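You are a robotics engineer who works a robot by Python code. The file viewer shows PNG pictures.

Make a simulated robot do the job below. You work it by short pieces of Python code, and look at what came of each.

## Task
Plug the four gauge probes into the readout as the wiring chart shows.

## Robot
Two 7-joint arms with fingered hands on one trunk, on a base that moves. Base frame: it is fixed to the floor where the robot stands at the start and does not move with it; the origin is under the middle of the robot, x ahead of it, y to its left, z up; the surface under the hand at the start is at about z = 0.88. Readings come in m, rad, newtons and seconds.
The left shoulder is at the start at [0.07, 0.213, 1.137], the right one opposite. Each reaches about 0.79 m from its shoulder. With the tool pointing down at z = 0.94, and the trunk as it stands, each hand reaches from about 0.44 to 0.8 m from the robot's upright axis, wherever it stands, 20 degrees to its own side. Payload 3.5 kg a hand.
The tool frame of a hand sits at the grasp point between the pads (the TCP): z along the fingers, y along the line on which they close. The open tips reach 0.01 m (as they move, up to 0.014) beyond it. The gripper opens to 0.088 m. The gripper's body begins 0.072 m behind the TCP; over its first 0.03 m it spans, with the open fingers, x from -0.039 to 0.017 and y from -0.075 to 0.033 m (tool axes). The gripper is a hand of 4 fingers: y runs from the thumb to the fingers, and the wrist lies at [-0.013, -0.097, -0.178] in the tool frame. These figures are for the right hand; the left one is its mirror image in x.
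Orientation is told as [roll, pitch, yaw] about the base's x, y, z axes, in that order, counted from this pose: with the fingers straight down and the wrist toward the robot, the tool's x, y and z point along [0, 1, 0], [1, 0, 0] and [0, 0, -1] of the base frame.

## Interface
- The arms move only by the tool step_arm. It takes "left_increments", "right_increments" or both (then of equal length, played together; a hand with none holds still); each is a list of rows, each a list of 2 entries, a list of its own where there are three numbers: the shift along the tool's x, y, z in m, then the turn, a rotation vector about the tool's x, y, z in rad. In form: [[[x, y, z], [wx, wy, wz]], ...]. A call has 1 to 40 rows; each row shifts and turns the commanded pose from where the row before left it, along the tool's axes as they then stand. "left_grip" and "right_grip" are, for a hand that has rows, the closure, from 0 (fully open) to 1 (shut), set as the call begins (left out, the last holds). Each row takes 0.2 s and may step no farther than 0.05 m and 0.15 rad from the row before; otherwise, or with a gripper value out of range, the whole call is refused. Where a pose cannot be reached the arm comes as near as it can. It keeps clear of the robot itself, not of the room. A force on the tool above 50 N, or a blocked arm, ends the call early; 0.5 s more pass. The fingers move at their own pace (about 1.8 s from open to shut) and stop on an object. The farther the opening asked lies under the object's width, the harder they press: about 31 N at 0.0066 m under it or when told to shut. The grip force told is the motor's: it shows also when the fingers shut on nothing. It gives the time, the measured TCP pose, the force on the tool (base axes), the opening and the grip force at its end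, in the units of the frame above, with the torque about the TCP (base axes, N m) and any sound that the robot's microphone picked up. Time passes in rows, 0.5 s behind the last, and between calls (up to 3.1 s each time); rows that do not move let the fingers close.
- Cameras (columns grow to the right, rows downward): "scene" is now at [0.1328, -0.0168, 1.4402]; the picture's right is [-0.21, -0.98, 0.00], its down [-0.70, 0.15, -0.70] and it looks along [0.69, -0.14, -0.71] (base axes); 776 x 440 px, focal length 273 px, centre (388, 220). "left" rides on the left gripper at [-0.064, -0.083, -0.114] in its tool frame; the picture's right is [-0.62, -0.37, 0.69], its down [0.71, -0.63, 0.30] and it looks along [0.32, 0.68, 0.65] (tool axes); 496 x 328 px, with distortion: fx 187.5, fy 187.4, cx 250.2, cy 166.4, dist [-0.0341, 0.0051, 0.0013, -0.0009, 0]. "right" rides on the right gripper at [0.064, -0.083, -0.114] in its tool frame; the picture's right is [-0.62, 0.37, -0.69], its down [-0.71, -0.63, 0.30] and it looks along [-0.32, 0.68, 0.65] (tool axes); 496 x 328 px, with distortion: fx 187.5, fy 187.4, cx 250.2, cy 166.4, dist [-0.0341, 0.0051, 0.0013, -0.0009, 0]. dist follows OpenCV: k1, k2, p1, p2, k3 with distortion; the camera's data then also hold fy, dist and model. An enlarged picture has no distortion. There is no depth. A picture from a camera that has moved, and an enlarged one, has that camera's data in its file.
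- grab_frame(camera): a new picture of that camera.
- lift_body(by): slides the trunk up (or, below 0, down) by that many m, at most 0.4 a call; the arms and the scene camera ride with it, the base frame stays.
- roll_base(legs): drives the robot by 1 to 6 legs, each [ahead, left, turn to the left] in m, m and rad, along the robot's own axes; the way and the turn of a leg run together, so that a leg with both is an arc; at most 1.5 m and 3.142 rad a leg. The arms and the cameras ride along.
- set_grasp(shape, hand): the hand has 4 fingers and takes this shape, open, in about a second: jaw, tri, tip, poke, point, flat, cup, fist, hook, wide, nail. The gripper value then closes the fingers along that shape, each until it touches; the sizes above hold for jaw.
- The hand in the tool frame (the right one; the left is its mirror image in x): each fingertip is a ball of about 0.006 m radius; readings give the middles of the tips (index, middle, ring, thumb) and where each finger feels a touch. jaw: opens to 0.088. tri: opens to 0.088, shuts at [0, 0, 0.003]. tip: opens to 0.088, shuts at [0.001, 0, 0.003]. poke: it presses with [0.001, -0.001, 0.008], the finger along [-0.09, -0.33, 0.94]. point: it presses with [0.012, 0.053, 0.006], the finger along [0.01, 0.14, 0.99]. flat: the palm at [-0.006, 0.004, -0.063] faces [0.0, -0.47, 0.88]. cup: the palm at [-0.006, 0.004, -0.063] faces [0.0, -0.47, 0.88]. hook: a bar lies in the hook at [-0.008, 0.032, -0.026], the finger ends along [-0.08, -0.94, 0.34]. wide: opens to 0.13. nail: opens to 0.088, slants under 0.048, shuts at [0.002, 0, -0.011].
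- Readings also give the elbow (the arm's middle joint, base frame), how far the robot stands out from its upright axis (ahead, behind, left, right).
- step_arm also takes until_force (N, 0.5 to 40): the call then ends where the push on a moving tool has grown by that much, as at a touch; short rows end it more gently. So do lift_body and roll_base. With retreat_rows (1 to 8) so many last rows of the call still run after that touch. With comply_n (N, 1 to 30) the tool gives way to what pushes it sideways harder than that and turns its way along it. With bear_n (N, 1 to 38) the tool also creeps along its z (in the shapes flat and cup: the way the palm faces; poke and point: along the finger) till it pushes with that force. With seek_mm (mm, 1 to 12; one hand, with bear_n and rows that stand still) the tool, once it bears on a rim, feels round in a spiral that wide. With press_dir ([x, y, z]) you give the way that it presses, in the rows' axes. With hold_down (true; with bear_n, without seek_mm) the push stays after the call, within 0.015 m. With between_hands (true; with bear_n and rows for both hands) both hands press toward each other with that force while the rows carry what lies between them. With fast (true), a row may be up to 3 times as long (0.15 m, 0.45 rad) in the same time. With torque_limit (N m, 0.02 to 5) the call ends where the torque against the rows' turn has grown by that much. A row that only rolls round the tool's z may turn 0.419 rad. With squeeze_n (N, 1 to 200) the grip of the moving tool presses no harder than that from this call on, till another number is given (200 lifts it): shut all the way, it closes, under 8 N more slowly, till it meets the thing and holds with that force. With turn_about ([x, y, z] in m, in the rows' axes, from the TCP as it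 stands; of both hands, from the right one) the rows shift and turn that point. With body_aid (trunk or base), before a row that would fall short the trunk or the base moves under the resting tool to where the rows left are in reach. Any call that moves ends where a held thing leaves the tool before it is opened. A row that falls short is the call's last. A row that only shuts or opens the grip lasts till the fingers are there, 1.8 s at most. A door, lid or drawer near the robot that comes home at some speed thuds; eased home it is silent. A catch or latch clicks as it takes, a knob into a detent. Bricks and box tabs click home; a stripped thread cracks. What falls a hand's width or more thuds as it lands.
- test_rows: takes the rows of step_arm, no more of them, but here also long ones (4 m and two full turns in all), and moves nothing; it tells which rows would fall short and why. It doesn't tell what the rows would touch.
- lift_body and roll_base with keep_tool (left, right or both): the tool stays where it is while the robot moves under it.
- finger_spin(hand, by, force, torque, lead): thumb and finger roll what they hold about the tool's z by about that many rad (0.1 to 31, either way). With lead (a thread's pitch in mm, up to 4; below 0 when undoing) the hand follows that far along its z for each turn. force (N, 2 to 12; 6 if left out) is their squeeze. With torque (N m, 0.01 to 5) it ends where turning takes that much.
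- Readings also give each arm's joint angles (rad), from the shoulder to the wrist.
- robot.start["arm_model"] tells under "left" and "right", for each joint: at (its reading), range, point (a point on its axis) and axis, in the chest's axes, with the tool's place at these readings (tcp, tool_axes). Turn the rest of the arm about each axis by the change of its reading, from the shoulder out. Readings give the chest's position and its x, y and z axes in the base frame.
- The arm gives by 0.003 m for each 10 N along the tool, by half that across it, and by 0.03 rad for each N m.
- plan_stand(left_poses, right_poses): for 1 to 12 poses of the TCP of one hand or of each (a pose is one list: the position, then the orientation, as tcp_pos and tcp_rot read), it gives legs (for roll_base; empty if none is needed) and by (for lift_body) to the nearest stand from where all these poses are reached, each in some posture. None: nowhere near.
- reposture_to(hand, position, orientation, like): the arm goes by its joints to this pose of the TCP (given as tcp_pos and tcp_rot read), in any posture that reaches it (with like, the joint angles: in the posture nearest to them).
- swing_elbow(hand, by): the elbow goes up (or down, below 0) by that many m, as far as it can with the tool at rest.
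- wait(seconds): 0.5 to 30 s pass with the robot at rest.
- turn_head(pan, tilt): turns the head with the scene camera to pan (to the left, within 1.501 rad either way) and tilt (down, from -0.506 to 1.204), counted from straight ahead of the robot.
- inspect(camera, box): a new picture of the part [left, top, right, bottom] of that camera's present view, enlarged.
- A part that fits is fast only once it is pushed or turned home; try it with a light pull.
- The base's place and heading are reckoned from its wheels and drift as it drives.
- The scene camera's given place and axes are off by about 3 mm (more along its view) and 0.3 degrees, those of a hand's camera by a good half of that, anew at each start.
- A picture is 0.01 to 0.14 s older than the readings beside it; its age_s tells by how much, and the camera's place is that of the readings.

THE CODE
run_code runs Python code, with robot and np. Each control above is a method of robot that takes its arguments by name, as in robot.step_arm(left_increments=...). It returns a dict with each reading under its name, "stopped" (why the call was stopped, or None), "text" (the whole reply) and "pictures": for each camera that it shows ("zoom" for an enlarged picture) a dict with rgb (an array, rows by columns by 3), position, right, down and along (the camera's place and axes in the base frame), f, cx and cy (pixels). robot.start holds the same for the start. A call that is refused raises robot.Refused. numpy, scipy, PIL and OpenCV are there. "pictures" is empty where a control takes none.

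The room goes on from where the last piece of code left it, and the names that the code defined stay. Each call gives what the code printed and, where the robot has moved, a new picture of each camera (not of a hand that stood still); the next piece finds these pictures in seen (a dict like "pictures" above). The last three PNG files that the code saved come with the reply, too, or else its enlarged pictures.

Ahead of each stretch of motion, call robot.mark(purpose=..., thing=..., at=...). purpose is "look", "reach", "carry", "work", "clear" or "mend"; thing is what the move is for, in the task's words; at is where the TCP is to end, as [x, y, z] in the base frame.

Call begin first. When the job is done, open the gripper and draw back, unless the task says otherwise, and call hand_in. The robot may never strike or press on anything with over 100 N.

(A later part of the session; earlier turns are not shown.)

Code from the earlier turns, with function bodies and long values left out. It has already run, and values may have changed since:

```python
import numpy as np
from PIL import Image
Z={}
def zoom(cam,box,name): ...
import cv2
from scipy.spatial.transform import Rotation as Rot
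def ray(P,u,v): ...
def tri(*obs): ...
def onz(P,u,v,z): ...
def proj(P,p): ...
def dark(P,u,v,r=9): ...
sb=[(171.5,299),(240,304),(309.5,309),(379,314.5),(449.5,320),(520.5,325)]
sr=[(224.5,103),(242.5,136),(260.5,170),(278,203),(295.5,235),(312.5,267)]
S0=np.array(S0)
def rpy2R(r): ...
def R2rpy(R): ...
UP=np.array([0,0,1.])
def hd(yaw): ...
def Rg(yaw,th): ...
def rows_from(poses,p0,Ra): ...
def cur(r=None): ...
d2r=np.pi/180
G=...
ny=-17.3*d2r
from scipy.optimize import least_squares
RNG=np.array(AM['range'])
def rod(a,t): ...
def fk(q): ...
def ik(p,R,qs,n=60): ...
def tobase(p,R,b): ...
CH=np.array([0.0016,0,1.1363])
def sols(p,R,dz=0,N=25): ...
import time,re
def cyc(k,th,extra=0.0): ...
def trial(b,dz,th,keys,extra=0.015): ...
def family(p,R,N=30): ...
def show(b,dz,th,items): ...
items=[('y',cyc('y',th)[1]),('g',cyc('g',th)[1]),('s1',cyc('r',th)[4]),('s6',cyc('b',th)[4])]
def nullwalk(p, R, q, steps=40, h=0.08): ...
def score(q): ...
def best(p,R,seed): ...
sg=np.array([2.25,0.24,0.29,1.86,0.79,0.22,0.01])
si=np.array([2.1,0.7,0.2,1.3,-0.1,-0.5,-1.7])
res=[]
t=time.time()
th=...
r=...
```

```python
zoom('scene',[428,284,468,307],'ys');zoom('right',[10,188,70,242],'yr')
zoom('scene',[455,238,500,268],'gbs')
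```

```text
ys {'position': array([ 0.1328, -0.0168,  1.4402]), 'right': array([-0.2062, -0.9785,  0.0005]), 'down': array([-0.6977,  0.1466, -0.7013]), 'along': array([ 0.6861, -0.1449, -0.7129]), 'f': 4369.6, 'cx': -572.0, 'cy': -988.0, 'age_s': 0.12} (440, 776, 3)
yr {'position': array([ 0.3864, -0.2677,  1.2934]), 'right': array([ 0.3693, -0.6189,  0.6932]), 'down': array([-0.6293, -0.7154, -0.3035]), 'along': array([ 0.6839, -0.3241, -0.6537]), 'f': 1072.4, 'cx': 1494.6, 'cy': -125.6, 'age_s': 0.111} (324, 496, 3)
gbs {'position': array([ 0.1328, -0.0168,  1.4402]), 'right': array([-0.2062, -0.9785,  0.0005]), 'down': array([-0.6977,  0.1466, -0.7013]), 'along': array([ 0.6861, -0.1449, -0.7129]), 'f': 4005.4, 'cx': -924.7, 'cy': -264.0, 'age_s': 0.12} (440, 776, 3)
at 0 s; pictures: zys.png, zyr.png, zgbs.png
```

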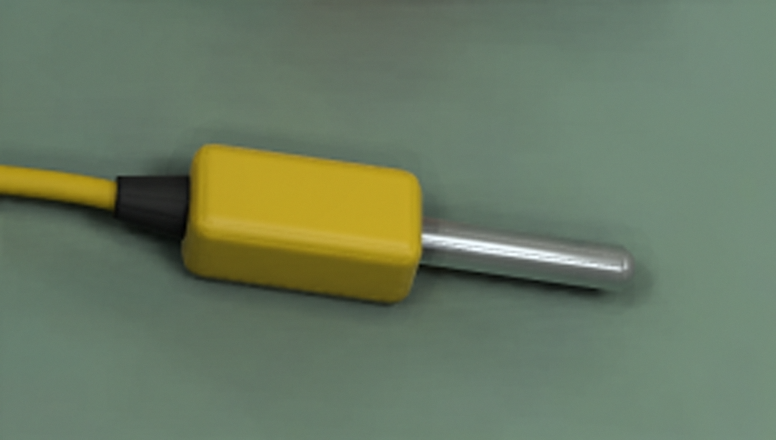

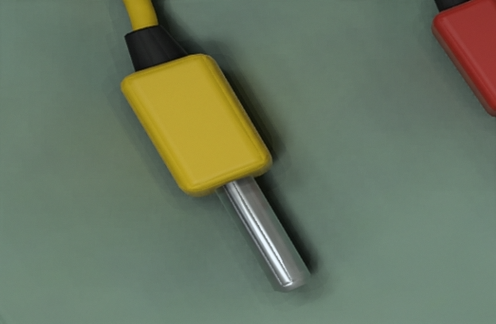

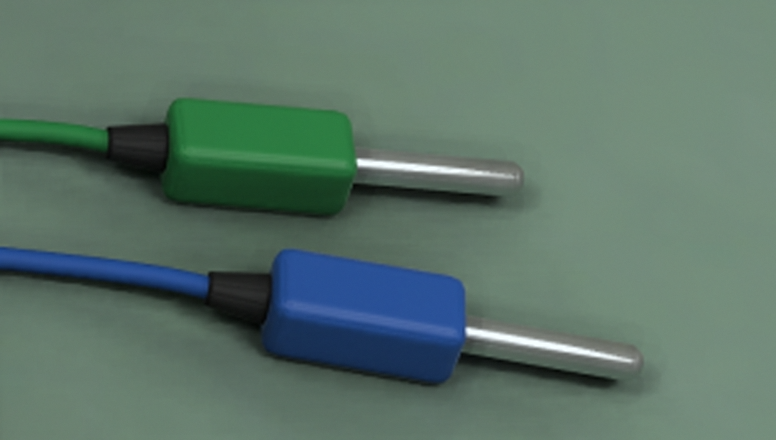

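```python
def cmask(P,k):
    im=cv2.GaussianBlur(P['rgb'],(0,0),0.8).astype(float);R_,G_,B_=im[...,0],im[...,1],im[...,2];s=R_+G_+B_+30
    f={'y':(R_+G_-2*B_)/s,'r':(2*R_-G_-B_)/s,'b':(2*B_-R_-G_)/s,'g':(2*G_-R_-B_)/s}[k]
    return f
def body_mask(P,k,open_px,thr=None):
    f=cmask(P,k);bg=np.median(f);hi=np.percentile(f,99)
    m=(f>(thr if thr is not None else (bg+hi)/2-0.05*(hi-bg))).astype(np.uint8)
    m=cv2.morphologyEx(m,cv2.MORPH_CLOSE,np.ones((3,3)))
    mo=cv2.morphologyEx(m,cv2.MORPH_OPEN,cv2.getStructuringElement(cv2.MORPH_ELLIPSE,(open_px,open_px)))
    n,l,st,_=cv2.connectedComponentsWithStats(mo);i=1+np.argmax(st[1:,4])
    n2,l2=cv2.connectedComponents(m)
    keep=cv2.dilate((l==i).astype(np.uint8),np.ones((open_px//3*2+1,)*2))
    return (m>0)&(keep>0)
ANG=np.linspace(0,2*np.pi,72,endpoint=False);DIRS=np.c_[np.cos(ANG),np.sin(ANG)]
def supp(m):
    v,u=np.nonzero(m);h=cv2.convexHull(np.c_[u,v].astype(np.float32))[:,0];return (h@DIRS.T).max(0)+0.4
def projN(P,X):
    q=X-P['position'];z=q@P['along'];return np.c_[P['cx']+P['f']*(q@P['right'])/z,P['cy']+P['f']*(q@P['down'])/z]
ii=np.arange(120)+.5;ph=np.arccos(1-2*ii/120);tt=np.pi*(1+5**.5)*ii;SPH=np.c_[np.cos(tt)*np.sin(ph),np.sin(tt)*np.sin(ph),np.cos(ph)]
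CN=np.array([[a,b,c] for a in(-1,1) for b in(-1,1) for c in(-1,1)])
def boxpts(L,W,H,r): return ((CN*(np.array([L,W,H])/2-r))[:,None]+r*SPH[None]).reshape(-1,3)
def msupp(P,X): return (projN(P,X)@DIRS.T).max(0)
OB={'y':[('ys',41),('yr',35)],'r':[('c',15),('r2',19)],'b':[('gbs',41),('r3',19)],'g':[('gbs',41),('r3',19)]}
SU={k:[supp(body_mask(Z[n],k,o)) for n,o in v] for k,v in OB.items()}
keys='gbry'
def resid(x):
    B=boxpts(*x[:4]);out=[]
    for i,k in enumerate(keys):
        c=x[4+4*i:7+4*i];X=B@Rot.from_euler('z',x[7+4*i]).as_matrix().T+c
        for (n,o),s in zip(OB[k],SU[k]):
            P=Z[n];d=np.linalg.norm(c-P['position'])
            e=(msupp(P,X)-s)*d/P['f']*1000
            t_=np.linalg.lstsq(DIRS,e,rcond=None)[0]
            out+=[e-DIRS@t_,t_*0.5]
    return np.concatenate(out)
x0=np.r_[0.032,0.02,0.014,0.003,np.concatenate([np.r_[G[k][0],G[k][1]] for k in keys])]
f=least_squares(resid,x0,x_scale=0.001,loss='soft_l1',f_scale=0.2)
print(f.x[:4],np.sqrt(np.mean(f.fun**2)))
for i,k in enumerate(keys): print(k,f.x[4+4*i:7+4*i],f.x[7+4*i]/d2r)
```

```text
[ 0.0321  0.0149 -0.0009  0.0037] 0.2355702929264853
g [ 0.5243 -0.3124  0.8858] -108.42287818202566
b [ 0.4872 -0.3153  0.8887] -114.69910724782581
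r [ 0.4106 -0.1996  0.8812] -110.6562257310291
y [ 0.4098 -0.2009  0.8887] -110.7465019895831
at 0 s; pictures: none, as the robot has not moved
```

```python
def cmask(P,k):
    im=cv2.GaussianBlur(P['rgb'],(0,0),0.8).astype(float);R_,G_,B_=im[...,0],im[...,1],im[...,2];s=R_+G_+B_+30
    return {'y':(np.minimum(R_,G_)-B_)/s,'r':(R_-np.maximum(G_,B_))/s,'b':(B_-np.maximum(R_,G_))/s,'g':(G_-np.maximum(R_,B_))/s}[k]
SU={k:[supp(body_mask(Z[n],k,o)) for n,o in v] for k,v in OB.items()}
x0=np.r_[0.032,0.016,0.016,0.003,np.concatenate([np.r_[G[k][0],G[k][1]] for k in keys])]
f=least_squares(resid,x0,x_scale=0.001,loss='soft_l1',f_scale=0.2)
print(f.x[:4],np.sqrt(np.mean(f.fun**2)))
for i,k in enumerate(keys): print(k,f.x[4+4*i:7+4*i],f.x[7+4*i]/d2r)
res=[]
for th in (15,25):
 for h in (0.3,0.45,0.6):
  for bx in (-0.04,0.0,0.04):
   for by in (-0.08,-0.12,-0.16,-0.2):
    edge=0.417-(0.952*bx-0.306*by)
    for dz in (0,0.06):
      sc=[]
      for (p,R),sd in [(cyc('y',th)[1],sg),(cyc('r',th,0.01)[4],si),(cyc('b',th,0.01)[4],si)]:
        s,q=best(*tobase(p-dz*UP,R,(bx,by,h)),sd);sc.append(s)
        if s<0.05:break
      if len(sc)==3: res.append((round(min(sc),2),th,bx,by,h,dz,round(edge,3),np.round(sc,2)))
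res.sort(key=lambda r:-r[0])
for r in res[:30]: print(r)
```

```text
[0.0323 0.015  0.0156 0.0036] 0.22907154382072817
g [ 0.5255 -0.3131  0.8821] -108.34306109948704
b [ 0.4881 -0.3161  0.8854] -114.65322642931051
r [ 0.4573 -0.2271  0.8831] -107.19413008753932
y [ 0.4098 -0.2007  0.8874] -110.77617345080242
(np.float64(0.34), 25, -0.04, -0.16, 0.6, 0.06, 0.406, array([0.34, 0.58, 0.56]))
(np.float64(0.33), 15, -0.04, -0.2, 0.6, 0.06, 0.394, array([0.33, 0.35, 0.48]))
(np.float64(0.33), 25, -0.04, -0.2, 0.6, 0, 0.394, array([0.33, 0.68, 0.61]))
(np.float64(0.33), 25, -0.04, -0.2, 0.6, 0.06, 0.394, array([0.33, 0.6 , 0.65]))
(np.float64(0.31), 25, -0.04, -0.12, 0.45, 0.06, 0.418, array([0.33, 0.35, 0.31]))
(np.float64(0.3), 25, -0.04, -0.16, 0.45, 0, 0.406, array([0.3 , 0.49, 0.57]))
(np.float64(0.27), 15, 0.0, -0.2, 0.45, 0, 0.356, array([0.27, 0.6 , 0.69]))
(np.float64(0.27), 25, -0.04, -0.12, 0.45, 0, 0.418, array([0.27, 0.44, 0.41]))
(np.float64(0.27), 25, 0.0, -0.2, 0.6, 0.06, 0.356, array([0.27, 0.88, 0.63]))
(np.float64(0.26), 15, 0.0, -0.16, 0.3, 0, 0.368, array([0.26, 0.36, 0.51]))
(np.float64(0.26), 25, 0.0, -0.08, 0.3, 0.06, 0.393, array([0.26, 0.46, 0.35]))
(np.float64(0.26), 25, -0.04, -0.16, 0.45, 0.06, 0.406, array([0.26, 0.4 , 0.49]))
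(np.float64(0.26), 25, 0.0, -0.2, 0.6, 0, 0.356, array([0.26, 0.87, 0.51]))
(np.float64(0.25), 15, 0.0, -0.2, 0.45, 0.06, 0.356, array([0.25, 0.53, 0.69]))
(np.float64(0.25), 25, 0.0, -0.12, 0.3, 0, 0.38, array([0.25, 0.59, 0.61]))
(np.float64(0.25), 25, 0.0, -0.12, 0.45, 0.06, 0.38, array([0.25, 0.69, 0.64]))
(np.float64(0.25), 25, 0.0, -0.16, 0.45, 0, 0.368, array([0.25, 0.8 , 0.63]))
(np.float64(0.25), 25, -0.04, -0.12, 0.6, 0.06, 0.418, array([0.25, 0.52, 0.39]))
(np.float64(0.25), 25, -0.04, -0.16, 0.6, 0, 0.406, array([0.25, 0.65, 0.51]))
(np.float64(0.24), 15, 0.0, -0.16, 0.45, 0.06, 0.368, array([0.24, 0.51, 0.57]))
(np.float64(0.24), 15, -0.04, -0.2, 0.6, 0, 0.394, array([0.24, 0.44, 0.52]))
(np.float64(0.24), 25, 0.0, -0.16, 0.6, 0.06, 0.368, array([0.24, 0.85, 0.58]))
(np.float64(0.23), 15, 0.0, -0.2, 0.6, 0.06, 0.356, array([0.23, 0.7 , 0.66]))
(np.float64(0.23), 25, 0.0, -0.16, 0.45, 0.06, 0.368, array([0.23, 0.73, 0.73]))
(np.float64(0.22), 15, -0.04, -0.16, 0.6, 0.06, 0.406, array([0.22, 0.31, 0.3 ]))
(np.float64(0.22), 25, 0.0, -0.12, 0.3, 0.06, 0.38, array([0.22, 0.51, 0.53]))
(np.float64(0.22), 25, -0.04, -0.2, 0.45, 0, 0.394, array([0.22, 0.5 , 0.68]))
(np.float64(0.22), 25, -0.04, -0.2, 0.45, 0.06, 0.394, array([0.22, 0.41, 0.62]))
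(np.float64(0.22), 25, 0.04, -0.2, 0.6, 0.06, 0.318, array([0.22, 0.9 , 0.55]))
(np.float64(0.21), 15, 0.0, -0.12, 0.3, 0.06, 0.38, array([0.26, 0.21, 0.24]))
at 0 s; pictures: none, as the robot has not moved
```

```python
for i,k in enumerate(keys): G[k]=(np.r_[f.x[4+4*i:6+4*i],0.885],f.x[7+4*i],G[k][2])
def trial2(b,dz,th,keys,extra=0.01):
    P=[cyc('b',th)[5]]
    for k in keys: P+=cyc(k,th,extra)
    P=[tobase(p-dz*UP,R,b) for p,R in P]
    r=robot.test_rows(right_increments=rows_from(P,*cur()))
    return r['text'].split('\n')[0][:150]
for b,dz in [((-0.02,-0.16,0.45),0),((-0.02,-0.16,0.45),0.06),((-0.04,-0.18,0.6),0.0),((-0.04,-0.18,0.6),0.06),((-0.0,-0.13,0.3),0),((-0.03,-0.12,0.45),0.04)]:
    for th in (20,):
        print(b,dz,th,'|',trial2(b,dz,th,'ry'),'|',trial2(b,dz,th,'gb'))
```

```text
(-0.02, -0.16, 0.45) 0 20 | right hand would fall short: row 2 (row 2: the arm would meet the robot's body; short by 0.102 m and 0.524 rad; another posture of the arm reaches the | every row is in reach
(-0.02, -0.16, 0.45) 0.06 20 | right hand would fall short: row 2 (row 2: the arm would meet the robot's body; short by 0.046 m and 0.227 rad; another posture of the arm reaches the | every row is in reach
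(-0.04, -0.18, 0.6) 0.0 20 | right hand would fall short: row 2 (row 2: the arm would meet the robot's body; short by 0.1 m and 0.506 rad; another posture of the arm reaches the l | every row is in reach
(-0.04, -0.18, 0.6) 0.06 20 | every row is in reach | every row is in reach
(-0.0, -0.13, 0.3) 0 20 | right hand would fall short: row 2 (row 2: the arm would meet the robot's body; short by 0.121 m and 0.611 rad; another posture of the arm reaches the | every row is in reach
(-0.03, -0.12, 0.45) 0.04 20 | right hand would fall short: row 2 (row 2: the arm would meet the robot's body; short by 0.074 m and 0.367 rad; another posture of the arm reaches the | every row is in reach
at 0 s; pictures: scene
```

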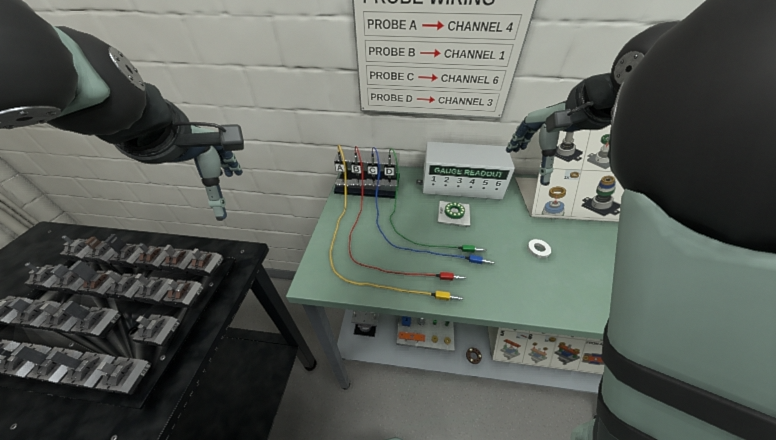

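```python
robot.mark(purpose='reach',thing='probe D plug (green)',at=[0.527,-0.307,0.888])
last=robot.set_grasp(shape='tri',hand='right')
print(last['text'])
zoom('scene',[490,70,630,200],'hand')
```

```text
t: 0.9
left_tcp_pos: [0.4792, 0.1475, 1.193]
left_tcp_rot: [0.0, 0.002, -0.001]
left_force: [-0.2, -0.8, 0.1]
left_moment: [0.02, 0.03, -0.01]
left_grip_width: 0.0877
left_grip_force: 0.1
left_shape: jaw
left_fingertips: [[-0.0046, 0.0493, 0.002], [0.0089, 0.0502, 0.0034], [0.0227, 0.0496, -0.0004], [0.0, -0.0503, 0.0013]]
left_joint angles: [2.798, 0.464, 0.974, 1.794, 1.154, -0.433, -0.304]
left_elbow: [0.1768, 0.3258, 1.3904]
right_tcp_pos: [0.4716, -0.3299, 1.1799]
right_tcp_rot: [0.0, 0.003, 0.0]
right_force: [-0.2, 0.6, -0.1]
right_moment: [-0.03, -0.02, -0.01]
right_grip_width: 0.0862
right_grip_force: 0.1
right_shape: tri
right_fingertips: [[0.0075, 0.0503, 0.0016], [-0.0074, 0.0497, 0.0035], [-0.0213, -0.006, -0.043], [-0.0006, -0.0501, 0.0009]]
right_joint angles: [2.793, -0.265, -1.0, 1.794, -1.058, -0.456, 0.086]
right_elbow: [0.1846, -0.1573, 1.4014]
trunk travel left (down, up): [-0.7, 0.14]
robot x, y, heading: [-0.0007, -0.0012, -0.001]
stands out: [0.543, 0.265, 0.396, 0.385]
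chest position: [0.0016, 0.0001, 1.1363]
chest axes: [[1.0, 0.0, -0.0024], [0.0, 1.0, 0.0], [0.0024, 0.0, 1.0]]
head pan, tilt: [-0.208, 0.791]
hand {'position': array([ 0.1328, -0.0168,  1.4402]), 'right': array([-0.2062, -0.9785,  0.0005]), 'down': array([-0.6976,  0.1466, -0.7013]), 'along': array([ 0.6861, -0.1449, -0.7129]), 'f': 924.3, 'cx': -194.2, 'cy': 507.7, 'age_s': 0.12} (440, 776, 3)
at 1 s; pictures: scene, zhand.png
```

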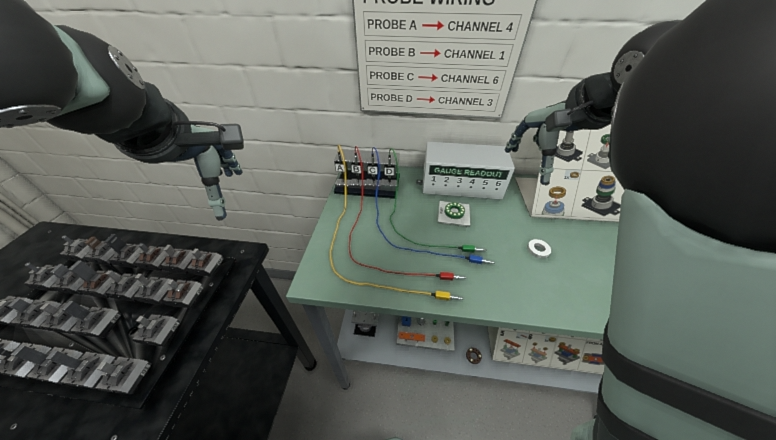

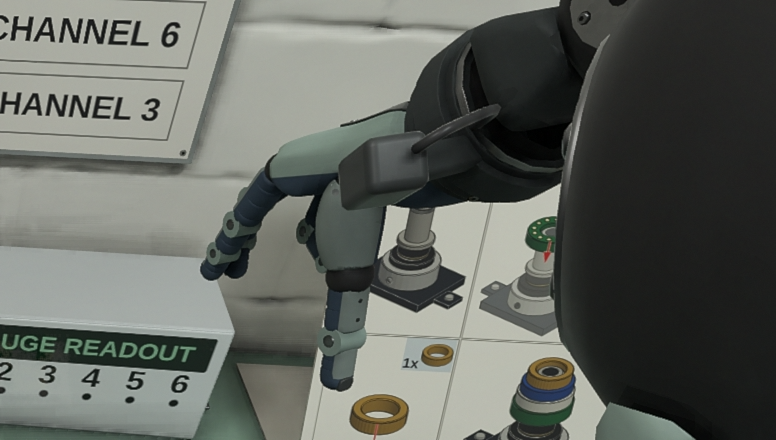

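```python
P=zoom('scene',[500,115,570,190],'hand2')
p,R=cur()
im=P['rgb'].copy()
for t_ in last['right_fingertips']:
    u=proj(P,p+R@np.array(t_));cv2.circle(im,(int(u[0]),int(u[1])),3,(255,0,0),-1);print(u)
Image.fromarray(im).save('h2.png')
def intool(P,u,v,x):
    o,d=ray(P,u,v);o=R.T@(o-p);d=R.T@d;return o+d*(x-o[0])/d[0]
for uv in [(301,230),(321,264),(297,232),(320,270)]:
    print(uv,intool(Z['hand'],*uv,-0.015),intool(Z['hand'],*uv,-0.023))
```

```text
hand2 {'position': array([ 0.1328, -0.0168,  1.4402]), 'right': array([-0.2062, -0.9785,  0.0005]), 'down': array([-0.6976,  0.1466, -0.7013]), 'along': array([ 0.6861, -0.1449, -0.7129]), 'f': 1602.2, 'cx': -474.4, 'cy': 616.0, 'age_s': 0.12} (440, 776, 3)
[229.0327 189.8967]
[271.694 191.153]
[484.6387 137.711 ]
[447.822  376.1744]
(301, 230) [-0.015   0.0224 -0.0295] [-0.023   0.0312 -0.0238]
(321, 264) [-0.015   0.001  -0.0228] [-0.023   0.0093 -0.017 ]
(297, 232) [-0.015   0.0244 -0.0273] [-0.023   0.0333 -0.0216]
(320, 270) [-0.015  -0.     -0.0201] [-0.023   0.0083 -0.0142]
at 1 s; pictures: zhand2.png, h2.png
```

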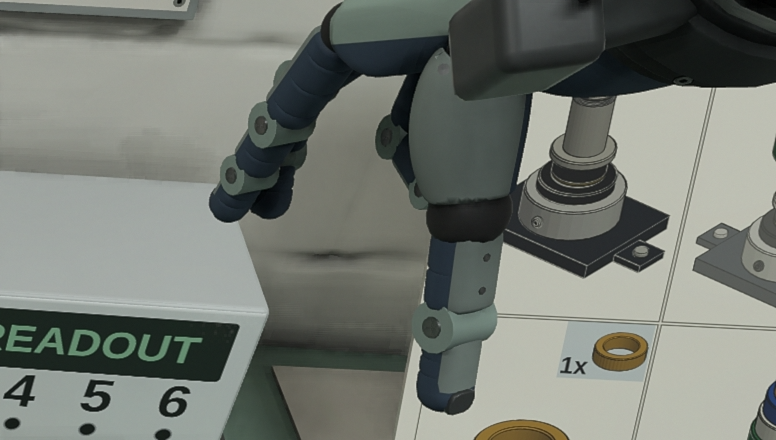

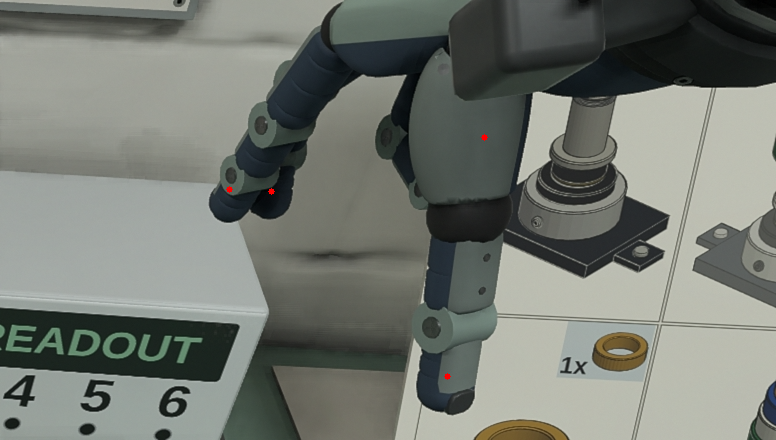

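```python
CAL=[(Z['hand2'],p+R@np.array(last['right_fingertips'][i]),uv) for i,uv in [(0,(228,204)),(1,(273,200)),(3,(445,391))]]
for b,dz in [((-0.03,-0.17,0.5),0.06),((-0.03,-0.17,0.55),0.06),((-0.03,-0.16,0.5),0.08),((-0.04,-0.17,0.55),0.07)]:
    print(b,dz,'|',trial2(b,dz,20,'ry',0.02),'|',trial2(b,dz,20,'gb',0.02))
    sc=[]
    for (p_,R_),sd in [(cyc('y',20)[1],sg),(cyc('g',20)[1],sg),(cyc('r',20,0.0)[4],si),(cyc('b',20,0.0)[4],si)]:
        s,q=best(*tobase(p_-dz*UP,R_,b),sd);print('   ',round(s,2),q.round(2),(fk(q)[2][3]+CH).round(2))
```

```text
(-0.03, -0.17, 0.5) 0.06 | every row is in reach | every row is in reach
    0.31 [ 2.08 -0.1   0.48  2.15  1.09 -0.02  1.09] [ 0.34 -0.17  1.26]
    0.51 [2.13 0.27 0.13 2.   0.89 0.24 0.55] [ 0.33 -0.29  1.26]
    0.53 [ 1.85  0.86  0.47  0.98  0.02 -0.51 -1.74] [ 0.27 -0.43  1.17]
    0.61 [ 2.18  1.24  0.16  1.06  0.01 -0.7  -2.04] [ 0.17 -0.49  1.17]
(-0.03, -0.17, 0.55) 0.06 | right hand would fall short: row 2 (row 2: the arm would meet the robot's body; short by 0.055 m and 0.279 rad; another posture of the arm reaches the | every row is in reach
    0.32 [ 2.09 -0.05  0.46  2.2   1.09 -0.    1.13] [ 0.34 -0.18  1.26]
    0.48 [2.14 0.41 0.16 2.03 0.98 0.29 0.53] [ 0.31 -0.32  1.26]
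    0.59 [ 1.91  0.94  0.42  1.04  0.02 -0.49 -1.76] [ 0.25 -0.44  1.17]
    0.63 [ 2.34  1.26 -0.09  1.08 -0.1  -0.7  -1.97] [ 0.15 -0.49  1.18]
(-0.03, -0.16, 0.5) 0.08 | every row is in reach | every row is in reach
    0.31 [ 2.01 -0.09  0.45  2.14  1.09  0.04  1.11] [ 0.34 -0.17  1.24]
    0.54 [2.07 0.29 0.11 1.98 0.86 0.28 0.55] [ 0.33 -0.29  1.25]
    0.48 [ 1.77  0.87  0.5   0.93 -0.02 -0.51 -1.75] [ 0.27 -0.43  1.15]
    0.53 [ 1.99  1.27  0.36  0.98  0.04 -0.72 -2.1 ] [ 0.17 -0.49  1.15]
(-0.04, -0.17, 0.55) 0.07 | every row is in reach | every row is in reach
    0.36 [ 2.05 -0.04  0.43  2.15  1.08  0.02  1.09] [ 0.34 -0.19  1.25]
    0.53 [2.11 0.33 0.08 1.99 0.87 0.26 0.53] [ 0.32 -0.31  1.26]
    0.48 [ 1.82  0.91  0.47  0.93 -0.01 -0.53 -1.75] [ 0.26 -0.44  1.16]
    0.54 [ 2.13  1.29  0.2   0.99  0.03 -0.73 -2.08] [ 0.16 -0.5   1.16]
at 1 s; pictures: scene
```

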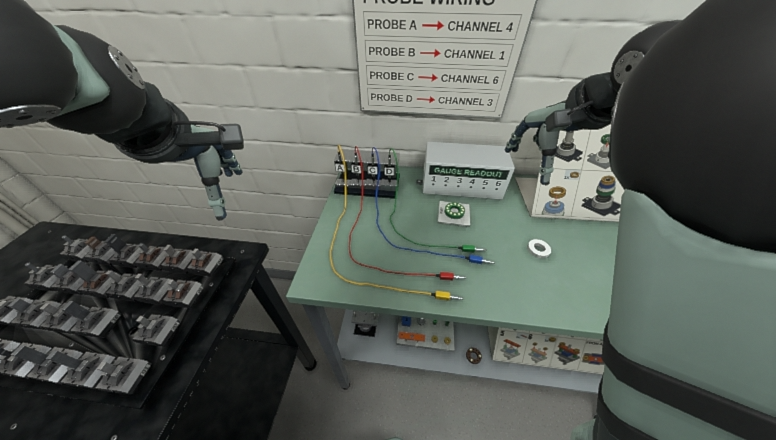

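```python
def brief(r):
    print('stopped:',r['stopped'])
    for k in ['t','right_tcp_pos','right_tcp_rot','right_force','right_moment','right_grip_width','right_grip_force','right_fingertips','right_joint angles','right_elbow','chest position','robot x, y, heading']:
        print(' ',k,r.get(k))
    for k in r:
        if k not in robot.start and k not in('arm_model',): print('  *',k,r[k])
h=0.5;tgt=np.array([-0.03,-0.165])
leg=(h/2)/np.sin(h/2)*(Rot.from_euler('z',-h/2).as_matrix()[:2,:2]@tgt)
print(leg)
robot.mark(purpose='reach',thing='probe D plug (green)',at=[0.527,-0.307,0.888])
last=robot.roll_base(legs=[[float(leg[0]),float(leg[1]),h]]);brief(last)
if not last['stopped']:
    last=robot.lift_body(by=0.07)
    last=robot.turn_head(pan=-0.78,tilt=0.85);brief(last)
```

```text
[-0.0706 -0.154 ]
stopped: None
  t 3.3
  right_tcp_pos [0.5439, -0.2275, 1.1783]
  right_tcp_rot [0.0, 0.001, 0.499]
  right_force [-0.9, -0.2, -0.4]
  right_moment [-0.01, -0.02, 0.0]
  right_grip_width 0.0862
  right_grip_force 0.1
  right_fingertips [[0.0075, 0.0503, 0.0016], [-0.0074, 0.0497, 0.0035], [-0.0207, -0.0059, -0.0458], [-0.0006, -0.0501, 0.0009]]
  right_joint angles [2.793, -0.265, -1.002, 1.796, -1.058, -0.454, 0.082]
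  right_elbow [0.2093, -0.2157, 1.4056]
  chest position [-0.0269, -0.1611, 1.137]
  robot x, y, heading [-0.0278, -0.1595, 0.499]
stopped: None
  t 6.1
  right_tcp_pos [0.5437, -0.2265, 1.2492]
  right_tcp_rot [0.0, 0.001, 0.499]
  right_force [-0.4, 0.1, 0.1]
  right_moment [0.01, 0.03, 0.03]
  right_grip_width 0.0862
  right_grip_force 0.1
  right_fingertips [[0.0075, 0.0503, 0.0016], [-0.0074, 0.0497, 0.0035], [-0.0207, -0.0059, -0.0458], [-0.0006, -0.0501, 0.0009]]
  right_joint angles [2.791, -0.267, -1.004, 1.796, -1.061, -0.452, 0.084]
  right_elbow [0.2131, -0.2104, 1.4749]
  chest position [-0.025, -0.1618, 1.2066]
  robot x, y, heading [-0.0278, -0.1596, 0.499]
at 6 s; pictures: scene, right, left
```

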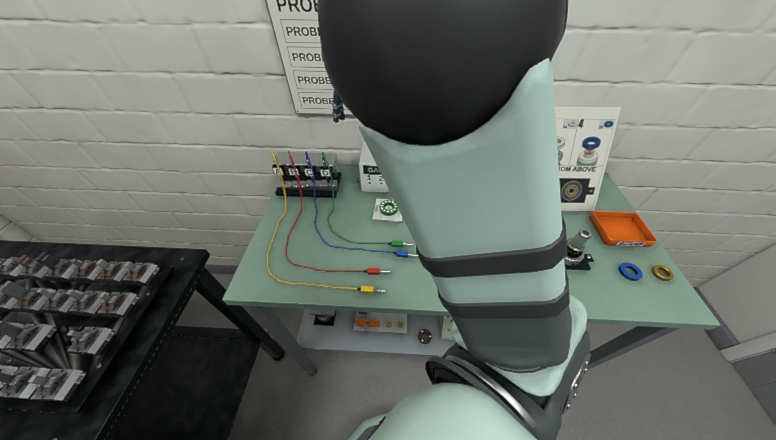

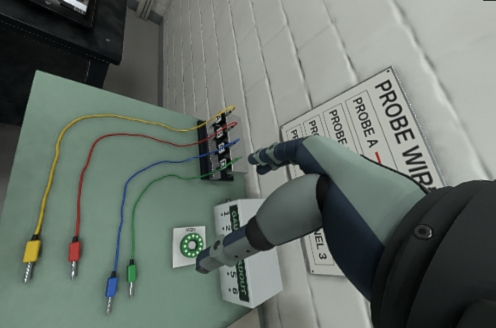

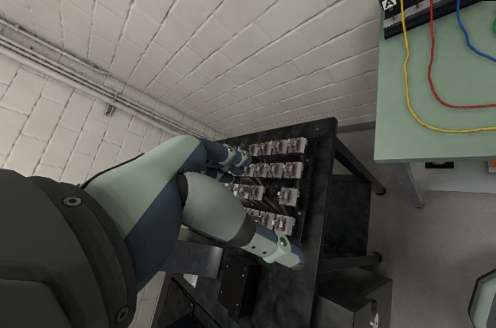

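```python
def zq(cam,box,name):
    r=robot.inspect(camera=cam,box=[int(round(b)) for b in box]);Z[name]=r['pictures']['zoom'];Z[name]['cam']=cam;Z[name]['tool']=cur();Z[name]['tips']=np.array(last['right_fingertips']);return Z[name]
def save(*names,fn='m.png',cols=2,ims=None):
    ims=ims or [Z[n]['rgb'] for n in names];H=max(i.shape[0] for i in ims);W=max(i.shape[1] for i in ims)
    rws=(len(ims)+cols-1)//cols;c=min(cols,len(ims));M=np.zeros((H*rws,W*c,3),np.uint8)
    for j,i in enumerate(ims): M[j//cols*H:j//cols*H+i.shape[0],j%cols*W:j%cols*W+i.shape[1]]=i
    Image.fromarray(M).save(fn)
zq('right',[90,245,160,320],'1r_gb');zq('right',[10,225,95,295],'1r_yr');zq('right',[165,215,225,275],'1r_ring');zq('right',[205,190,290,315],'1r_box')
zq('right',[235,130,305,185],'1r_f');zq('right',[185,235,240,285],'1r_t')
zq('scene',[350,232,425,300],'1s_pl');zq('scene',[355,160,420,228],'1s_ring')
save('1r_gb','1r_yr','1r_ring','1r_box','1r_f','1r_t',fn='m1.png');save('1s_pl','1s_ring',fn='m2.png',cols=1)
```

```text
at 6 s; pictures: m1.png, m2.png
```

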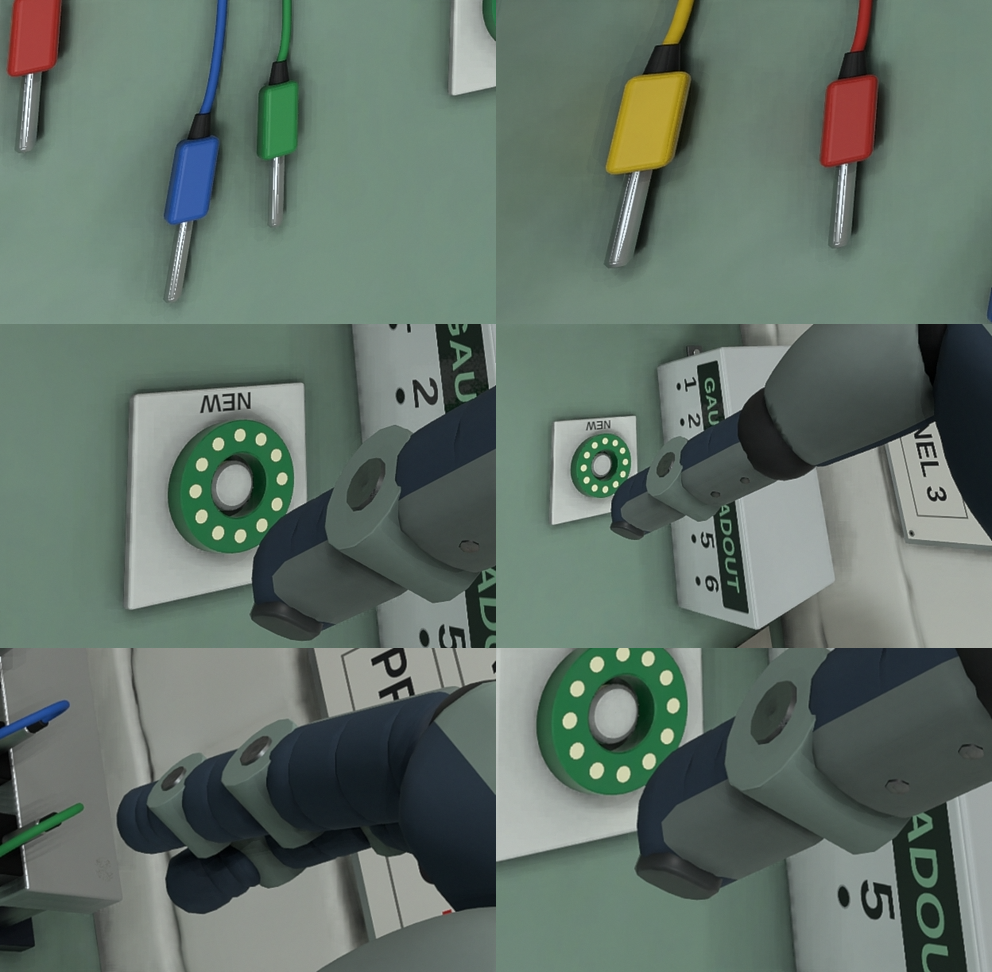

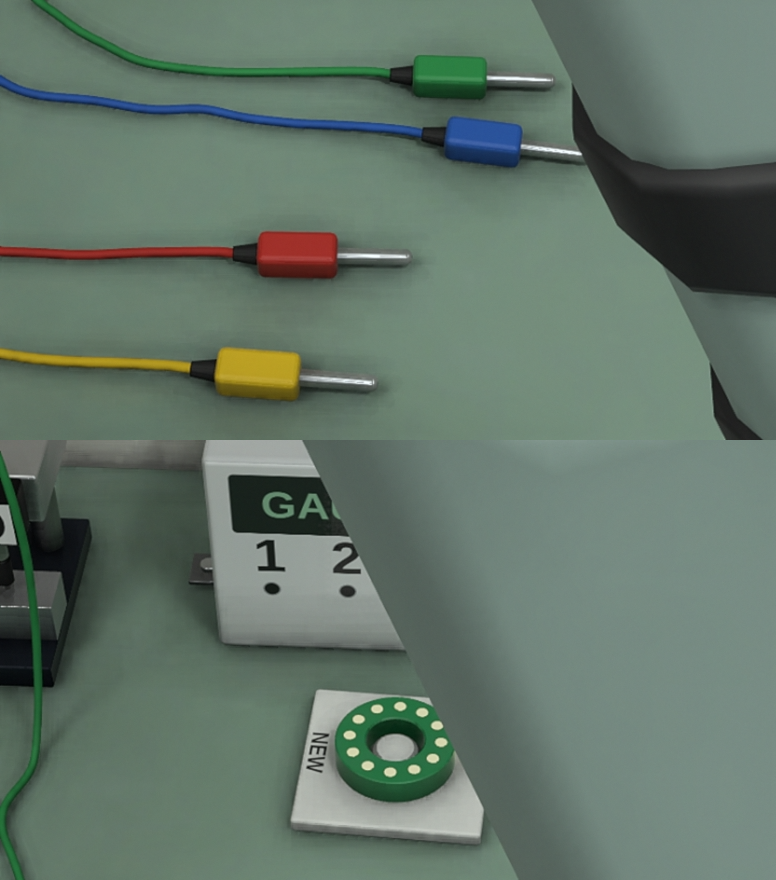

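```python
for n in ['a','b','c','chart','tab','ring','ys','gbs','hand','hand2']: Z[n]['cam']='scene';Z[n]['st0']=True
for n in ['r1','r2','r3','yr']: Z[n]['cam']='right';Z[n]['st0']=True
CP={'scene':np.zeros(6),'right':np.zeros(6),'odo':np.zeros(3)}
def corr(P,cp=None):
    cp=cp or CP
    e=cp[P['cam']];A=np.c_[P['right'],P['down'],P['along']];U,_,Vt=np.linalg.svd(A);A=U@Vt
    pos=P['position']+A@e[:3];A=A@Rot.from_rotvec(e[3:]).as_matrix()
    if P.get('st0'):
        o=cp['odo'];Rz=rod(UP,o[2]);pos=Rz@pos+np.array([o[0],o[1],0]);A=Rz@A
    Q=dict(P);Q.update(position=pos,right=A[:,0],down=A[:,1],along=A[:,2]);return Q
def dots(P):
    im=cv2.GaussianBlur(P['rgb'],(0,0),0.6).astype(float)
    g=cmask(P,'g');m=(g>0.16).astype(np.uint8)
    n,l,st,_=cv2.connectedComponentsWithStats(m)
    out=[]
    m2=((im[...,0]>135)&(im[...,0]-im[...,2]>12)).astype(np.uint8)
    n,l,st,ce=cv2.connectedComponentsWithStats(m2)
    for i in range(1,n):
        if 8<st[i,4]<900:
            ringm=cv2.dilate((l==i).astype(np.uint8),np.ones((7,7)))>0
            w=np.clip(im[...,0]-60,0,120)*cv2.dilate((l==i).astype(np.uint8),np.ones((3,3)))
            if (g[ringm]>0.16).mean()>0.15:
                v,u=np.nonzero(w);ww=w[v,u];out.append((u@ww/ww.sum(),v@ww/ww.sum(),st[i,4]))
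    return np.array(out)
OBS=[]  # (view, feature, u, v, sigma_px)
F={}
D0=dots(Z['ring']);print(len(D0))
for i,d in enumerate(D0): F['d%d'%i]=onz(Z['ring'],d[0],d[1],0.902)
def add_dots(n,tol=0.004):
    P=corr(Z[n]);D=dots(Z[n])
    if len(D)<5: print(n,'no dots',len(D));return
    names=[k for k in F if k[0]=='d'];X=np.array([F[k] for k in names]);zz=X[:,2].mean()
    Y=np.array([onz(P,d[0],d[1],zz) for d in D])
    A=np.c_[2*Y[:,:2],np.ones(len(Y))];c=np.linalg.lstsq(A,(Y[:,:2]**2).sum(1),rcond=None)[0][:2]
    Y[:,:2]+=X[:,:2].mean(0)-c;cnt=0
    for d,y in zip(D,Y):
        dd=np.linalg.norm(X-y,axis=1);j=dd.argmin()
        if dd[j]<tol and d[2]>0.6*np.median(D[:,2]): OBS.append((n,names[j],d[0],d[1],0.0012*P['f']));cnt+=1
    print(n,'dots',cnt,'shift',X[:,:2].mean(0)-c)
for n in ['ring','r1','1r_ring','1s_ring']: add_dots(n)
for i in range(6): F['s%d'%(i+1)]=S0[i].copy()
def add_sock(n,lst,r=9):
    for i,uv in lst:
        u,v,a=dark(Z[n],*uv,r=r);OBS.append((n,'s%d'%i,u,v,0.0007*Z[n]['f']))
add_sock('b',list(zip(range(1,7),sb)),11);add_sock('r1',list(zip(range(1,7),sr)),7)
add_sock('1r_box',[(1,(183,62)),(5,(198,214)),(6,(203,257))],6);add_sock('1r_ring',[(2,(400,72))],11);add_sock('1s_ring',[(1,(272,149)),(2,(347,151))],12)
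PB=boxpts(0.0322,0.015,0.0153,0.0034)
for k in keys: F['p'+k]=G[k][0].copy()
def plug_obs(n,k,o):
    s=supp(body_mask(Z[n],k,o));P=corr(Z[n]);c=F['p'+k].copy()
    for it in range(3):
        X=PB@rod(UP,G[k][1]).T+c;e=s-msupp(P,X);t_=np.linalg.lstsq(DIRS,e,rcond=None)[0];uv=proj(P,c)+t_;c=onz(P,*uv,c[2])
    OBS.append((n,'p'+k,uv[0],uv[1],0.0008*P['f']));print(n,k,c,(e-DIRS@t_).std().round(2))
for k,v in OB.items():
    for n,o in v: plug_obs(n,k,o)
for k in 'gb': plug_obs('1r_gb',k,19);plug_obs('1s_pl',k,19)
for k in 'yr': plug_obs('1r_yr',k,23);plug_obs('1s_pl',k,19)
FIX=[('hand2',c[1],c[2][0],c[2][1],4.0) for c in CAL]
def ba(verbose=True):
    names=sorted(F);views=sorted(set(o[0] for o in OBS)|set(o[0] for o in FIX))
    def unpack(x): return {'scene':x[:6],'right':x[6:12],'odo':x[12:15]},{k:x[15+3*i:18+3*i] for i,k in enumerate(names)}
    def rs(x):
        cp,FF=unpack(x);C={n:corr(Z[n],cp) for n in views}
        out=[(proj(C[n],FF[k])-(u,v))/s for n,k,u,v,s in OBS]
        for n,X,u,v,s in FIX:
            cp2=dict(cp);cp2['odo']=np.zeros(3);out.append((proj(corr(Z[n],cp2),X)-(u,v))/s)
        out+=[x[:3]/0.003,x[3:6]/0.005,x[6:9]/0.0017,x[9:12]/0.003,x[12:15]/0.01]
        S=np.array([FF['s%d'%i] for i in range(1,7)]);out.append(np.diff(S,2,axis=0).ravel()/0.0001);out.append(np.diff(S[:,2])/0.00005)
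        pz=np.array([FF['p'+k][2] for k in keys]);out.append((pz-pz.mean())/0.0002)
        dz=np.array([FF[k][2] for k in names if k[0]=='d']);out.append((dz-dz.mean())/0.0002)
        return np.concatenate(out)
    x0=np.concatenate([CP['scene'],CP['right'],CP['odo']]+[F[k] for k in names])
    f=least_squares(rs,x0,x_scale=0.001,loss='soft_l1',f_scale=1.5)
    cp,FF=unpack(f.x);CP.update({k:v.copy() for k,v in cp.items()});F.update({k:v.copy() for k,v in FF.items()})
    sd=np.sqrt(np.diag(np.linalg.inv(f.jac.T@f.jac)));sc,sF=unpack(sd)
    if verbose:
        for k in CP: print(k,CP[k],'+-',sc[k])
        for k in names:
            if k[0]!='d': print(k,F[k],'+-',sF[k])
        print('ring',np.mean([F[k] for k in names if k[0]=='d'],0))
        rr=f.fun[:2*len(OBS)].reshape(-1,2)
        print({n:round(float(np.sqrt((rr[[o[0]==n for o in OBS]]**2).mean())),2) for n in views if any(o[0]==n for o in OBS)},f.fun[2*len(OBS):2*len(OBS)+2*len(FIX)].round(1))
ba()
```

```text
12
ring dots 12 shift [-0.  0.]
r1 dots 11 shift [-0.004   0.0016]
1r_ring dots 12 shift [-0.0051 -0.0034]
1s_ring dots 12 shift [-0.0003 -0.0027]
ys y [ 0.4092 -0.2003  0.885 ] 0.76
yr y [ 0.4102 -0.2004  0.885 ] 0.82
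c r [ 0.4558 -0.2273  0.885 ] 0.27
r2 r [ 0.4571 -0.2273  0.885 ] 0.41
gbs b [ 0.4867 -0.3157  0.885 ] 0.9
r3 b [ 0.4885 -0.3162  0.885 ] 0.46
gbs g [ 0.5228 -0.312   0.885 ] 1.16
r3 g [ 0.5249 -0.3126  0.885 ] 0.38
1r_gb g [ 0.5259 -0.3078  0.885 ] 0.27
1s_pl g [ 0.5233 -0.3084  0.885 ] 0.22
1r_gb b [ 0.4894 -0.3113  0.885 ] 0.27
1s_pl b [ 0.4873 -0.312   0.885 ] 0.33
1r_yr y [ 0.4113 -0.1955  0.885 ] 0.66
1s_pl y [ 0.4098 -0.1968  0.885 ] 0.37
1r_yr r [ 0.4579 -0.2226  0.885 ] 0.43
1s_pl r [ 0.4561 -0.2238  0.885 ] 0.38
scene [ 0.     -0.0025 -0.0042 -0.0001 -0.0028 -0.0005] +- [0.0016 0.0019 0.001  0.0029 0.0025 0.0014]
right [-0.0001 -0.0016 -0.0004 -0.0014 -0.0004 -0.0016] +- [0.0013 0.001  0.0016 0.0021 0.0023 0.0016]
odo [ 0.0008  0.0049 -0.0006] +- [0.0004 0.0008 0.0009]
pb [ 0.4889 -0.3106  0.8864] +- [0.0018 0.001  0.0023]
pg [ 0.5253 -0.307   0.8863] +- [0.002  0.001  0.0023]
pr [ 0.4575 -0.222   0.8864] +- [0.0017 0.0007 0.0023]
py [ 0.4108 -0.195   0.8864] +- [0.0016 0.0006 0.0023]
s1 [ 0.7598 -0.2846  0.9207] +- [0.0028 0.0013 0.0021]
s2 [ 0.7475 -0.3207  0.9207] +- [0.0027 0.0014 0.0021]
s3 [ 0.7352 -0.3568  0.9207] +- [0.0027 0.0015 0.0021]
s4 [ 0.7228 -0.3928  0.9207] +- [0.0026 0.0016 0.0021]
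s5 [ 0.7105 -0.4288  0.9207] +- [0.0026 0.0017 0.0021]
s6 [ 0.6981 -0.4649  0.9207] +- [0.0026 0.0018 0.0021]
ring [ 0.6605 -0.3208  0.9007]
{'1r_box': 0.29, '1r_gb': 0.19, '1r_ring': 0.08, '1r_yr': 0.21, '1s_pl': 0.14, '1s_ring': 0.1, 'b': 0.16, 'c': 0.19, 'gbs': 0.19, 'r1': 0.09, 'r2': 0.2, 'r3': 0.16, 'ring': 0.05, 'yr': 0.3, 'ys': 0.13} [ 0.2 -0.8 -0.5  0.5 -0.  -0.9]
at 6 s; pictures: none, as the robot has not moved
```

```python
TH=20*d2r
CH1=np.array(last['chest position']);CA1=np.array(last['chest axes']).T
def tochest(p,R): return CA1.T@(p-CH1),CA1.T@R
pg=F['pg']-0.0065*hd(G['g'][1])+0.11*UP;Rgr=Rg(G['g'][1],TH)
q,ok=ik(*tochest(pg,Rgr),np.array([2.1,0.45,0.3,2.0,1.0,0.3,0.5]));print(q,ok,CA1@fk(q)[2][3]+CH1)
# joint-space way, for clearance
qn=np.array(last['right_joint angles'])
for s in np.linspace(0,1,6):
    a=fk(qn+(q-qn)*s);print(round(s,1),CA1@a[0]+CH1,CA1@a[2][3]+CH1)
robot.mark(purpose='reach',thing='probe D plug (green)',at=list(map(float,pg)))
last=robot.reposture_to(hand='right',position=list(map(float,pg)),orientation=list(map(float,R2rpy(Rgr))),like=list(map(float,q)));brief(last);print(pg,R2rpy(Rgr))
```

```text
[2.428  0.4379 0.2993 2.1015 1.148  0.097  0.3838] True [ 0.3662 -0.3247  1.3935]
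0.0 [ 0.5414 -0.2289  1.2502] [ 0.2104 -0.2139  1.4748]
0.2 [ 0.5824 -0.2377  1.1613] [ 0.2509 -0.2336  1.4672]
0.4 [ 0.5882 -0.2507  1.0778] [ 0.2874 -0.2542  1.454 ]
0.6 [ 0.57   -0.2659  1.0174] [ 0.319  -0.276   1.4365]
0.8 [ 0.5448 -0.2826  0.9898] [ 0.3454 -0.2994  1.416 ]
1.0 [ 0.5273 -0.3009  0.9964] [ 0.3662 -0.3247  1.3935]
stopped: None
  t 9.9
  right_tcp_pos [0.5283, -0.3026, 0.9964]
  right_tcp_rot [-0.347, 0.001, -0.324]
  right_force [-0.5, 0.2, -0.7]
  right_moment [-0.04, -0.03, -0.01]
  right_grip_width 0.0862
  right_grip_force 0.1
  right_fingertips [[0.0075, 0.0503, 0.0016], [-0.0074, 0.0497, 0.0035], [-0.0207, -0.0059, -0.0458], [-0.0006, -0.0501, 0.0009]]
  right_joint angles [2.442, 0.431, 0.284, 2.115, 1.136, 0.098, 0.394]
  right_elbow [0.364, -0.3231, 1.3987]
  chest position [-0.0245, -0.162, 1.2069]
  robot x, y, heading [-0.0278, -0.1596, 0.499]
[ 0.5273 -0.3009  0.9963] [-0.3491 -0.     -0.3201]
at 10 s; pictures: scene, right
```

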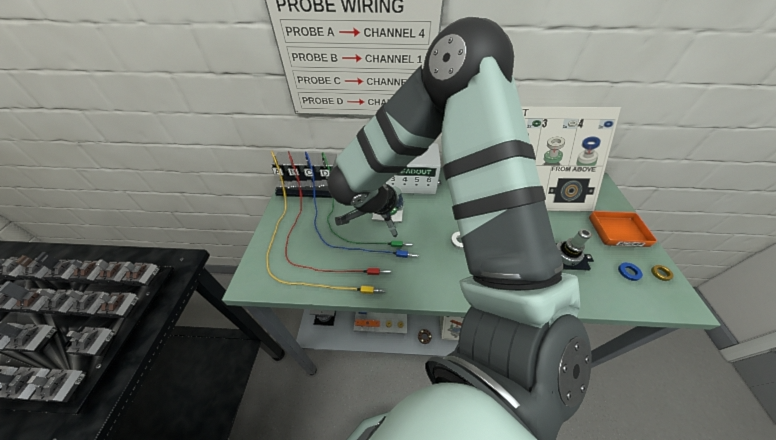

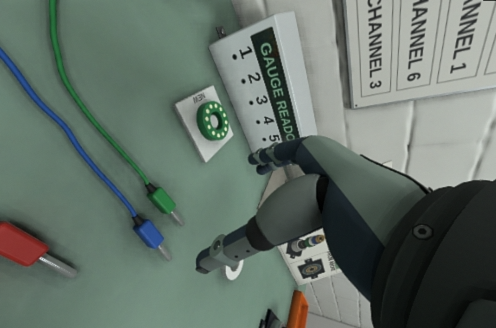

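```python
def rawpix(cam,X):
    Pf=dict(robot.grab_frame(camera=cam)['pictures'][cam]);Pf['cam']=cam
    return np.array([proj(corr(Pf),x) for x in np.atleast_2d(X)]),Pf
def zoom_at(cam,X,name,m=12):
    U,Pf=rawpix(cam,X);H,W=Pf['rgb'].shape[:2]
    b=[max(0,U[:,0].min()-m),max(0,U[:,1].min()-m),min(W,U[:,0].max()+m),min(H,U[:,1].max()+m)]
    return zq(cam,b,name)
def ringpts(): return np.array([F[k] for k in F if k[0]=='d'])
def sock_auto(n,ids,r=None):
    P=corr(Z[n]);H,W=P['rgb'].shape[:2]
    for i in ids:
        uv=proj(P,F['s%d'%i]);d=np.linalg.norm(F['s%d'%i]-P['position']);rr=r or int(P['f']*0.0062/d)+2
        # nearest dark spot
        g=cv2.GaussianBlur(P['rgb'].astype(np.float32).mean(2),(0,0),max(1,rr/4));u0,v0=int(uv[0]),int(uv[1]);w=max(2,int(rr*0.7))
        s=g[v0-w:v0+w+1,u0-w:u0+w+1];j=np.unravel_index(s.argmin(),s.shape)
        u,v,a=dark(P,u0-w+j[1],v0-w+j[0],r=rr);OBS.append((n,'s%d'%i,u,v,0.0007*P['f']));print(n,i,uv.round(1),round(u,1),round(v,1),a)
zoom_at('right',[F['pg'],F['pb']],'2r_gb',32);zoom_at('right',ringpts(),'2r_ring',10);zoom_at('right',[F['s1'],F['s5']],'2r_s',12)
zoom_at('scene',[F['s3'],F['s6']],'2s_s',10)
save('2r_gb','2r_ring','2r_s','2s_s',fn='m1.png')
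add_dots('2r_ring');sock_auto('2r_s',[1,2,3,4,5]);sock_auto('2s_s',[4,5,6])
for k in 'gb': plug_obs('2r_gb',k,27)
ba()
```

```text
2r_ring dots 8 shift [-0.0002  0.0016]
2r_s 1 [202.4  37.7] 204.1 39.8 172
2r_s 2 [229.  112.3] 230.6 114.3 138
2r_s 3 [252.4 177.9] 253.8 179.4 112
2r_s 4 [273.2 236. ] 274.3 237.3 99
2r_s 5 [291.6 287.8] 292.7 288.9 83
2s_s 4 [304.7 215.1] 305.0 216.0 664
2s_s 5 [471. 221.] 471.3 221.8 679
2s_s 6 [637.9 226.9] 638.3 227.6 684
2r_gb g [ 0.5249 -0.3084  0.8863] 0.9
2r_gb b [ 0.4885 -0.312   0.8864] 0.81
scene [-0.0002 -0.002  -0.0043  0.0006 -0.0023 -0.0009] +- [0.0014 0.0015 0.0008 0.0022 0.002  0.0012]
right [-0.0003 -0.0018 -0.0016 -0.0015 -0.0001 -0.0017] +- [0.0008 0.0008 0.0005 0.0016 0.0014 0.0013]
odo [ 0.0007  0.0046 -0.0007] +- [0.0003 0.0005 0.0008]
pb [ 0.488  -0.3104  0.8878] +- [0.0006 0.0005 0.0008]
pg [ 0.5242 -0.3067  0.8878] +- [0.0007 0.0005 0.0008]
pr [ 0.4566 -0.2218  0.8879] +- [0.0006 0.0005 0.0008]
py [ 0.41   -0.1949  0.8878] +- [0.0005 0.0004 0.0008]
s1 [ 0.7585 -0.2846  0.922 ] +- [0.001  0.0007 0.0008]
s2 [ 0.7462 -0.3206  0.922 ] +- [0.001  0.0007 0.0008]
s3 [ 0.7339 -0.3565  0.922 ] +- [0.001  0.0007 0.0008]
s4 [ 0.7216 -0.3925  0.922 ] +- [0.001  0.0007 0.0008]
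s5 [ 0.7093 -0.4285  0.922 ] +- [0.0011 0.0007 0.0008]
s6 [ 0.6969 -0.4645  0.922 ] +- [0.0011 0.0007 0.0008]
ring [ 0.6592 -0.3206  0.9023]
{'1r_box': 0.3, '1r_gb': 0.26, '1r_ring': 0.06, '1r_yr': 0.23, '1s_pl': 0.2, '1s_ring': 0.08, '2r_gb': 0.12, '2r_ring': 0.07, '2r_s': 0.26, '2s_s': 0.12, 'b': 0.19, 'c': 0.2, 'gbs': 0.14, 'r1': 0.1, 'r2': 0.22, 'r3': 0.13, 'ring': 0.06, 'yr': 0.25, 'ys': 0.14} [ 0.1 -0.7 -0.5  0.6 -0.1 -0.9]
at 10 s; pictures: m1.png
```

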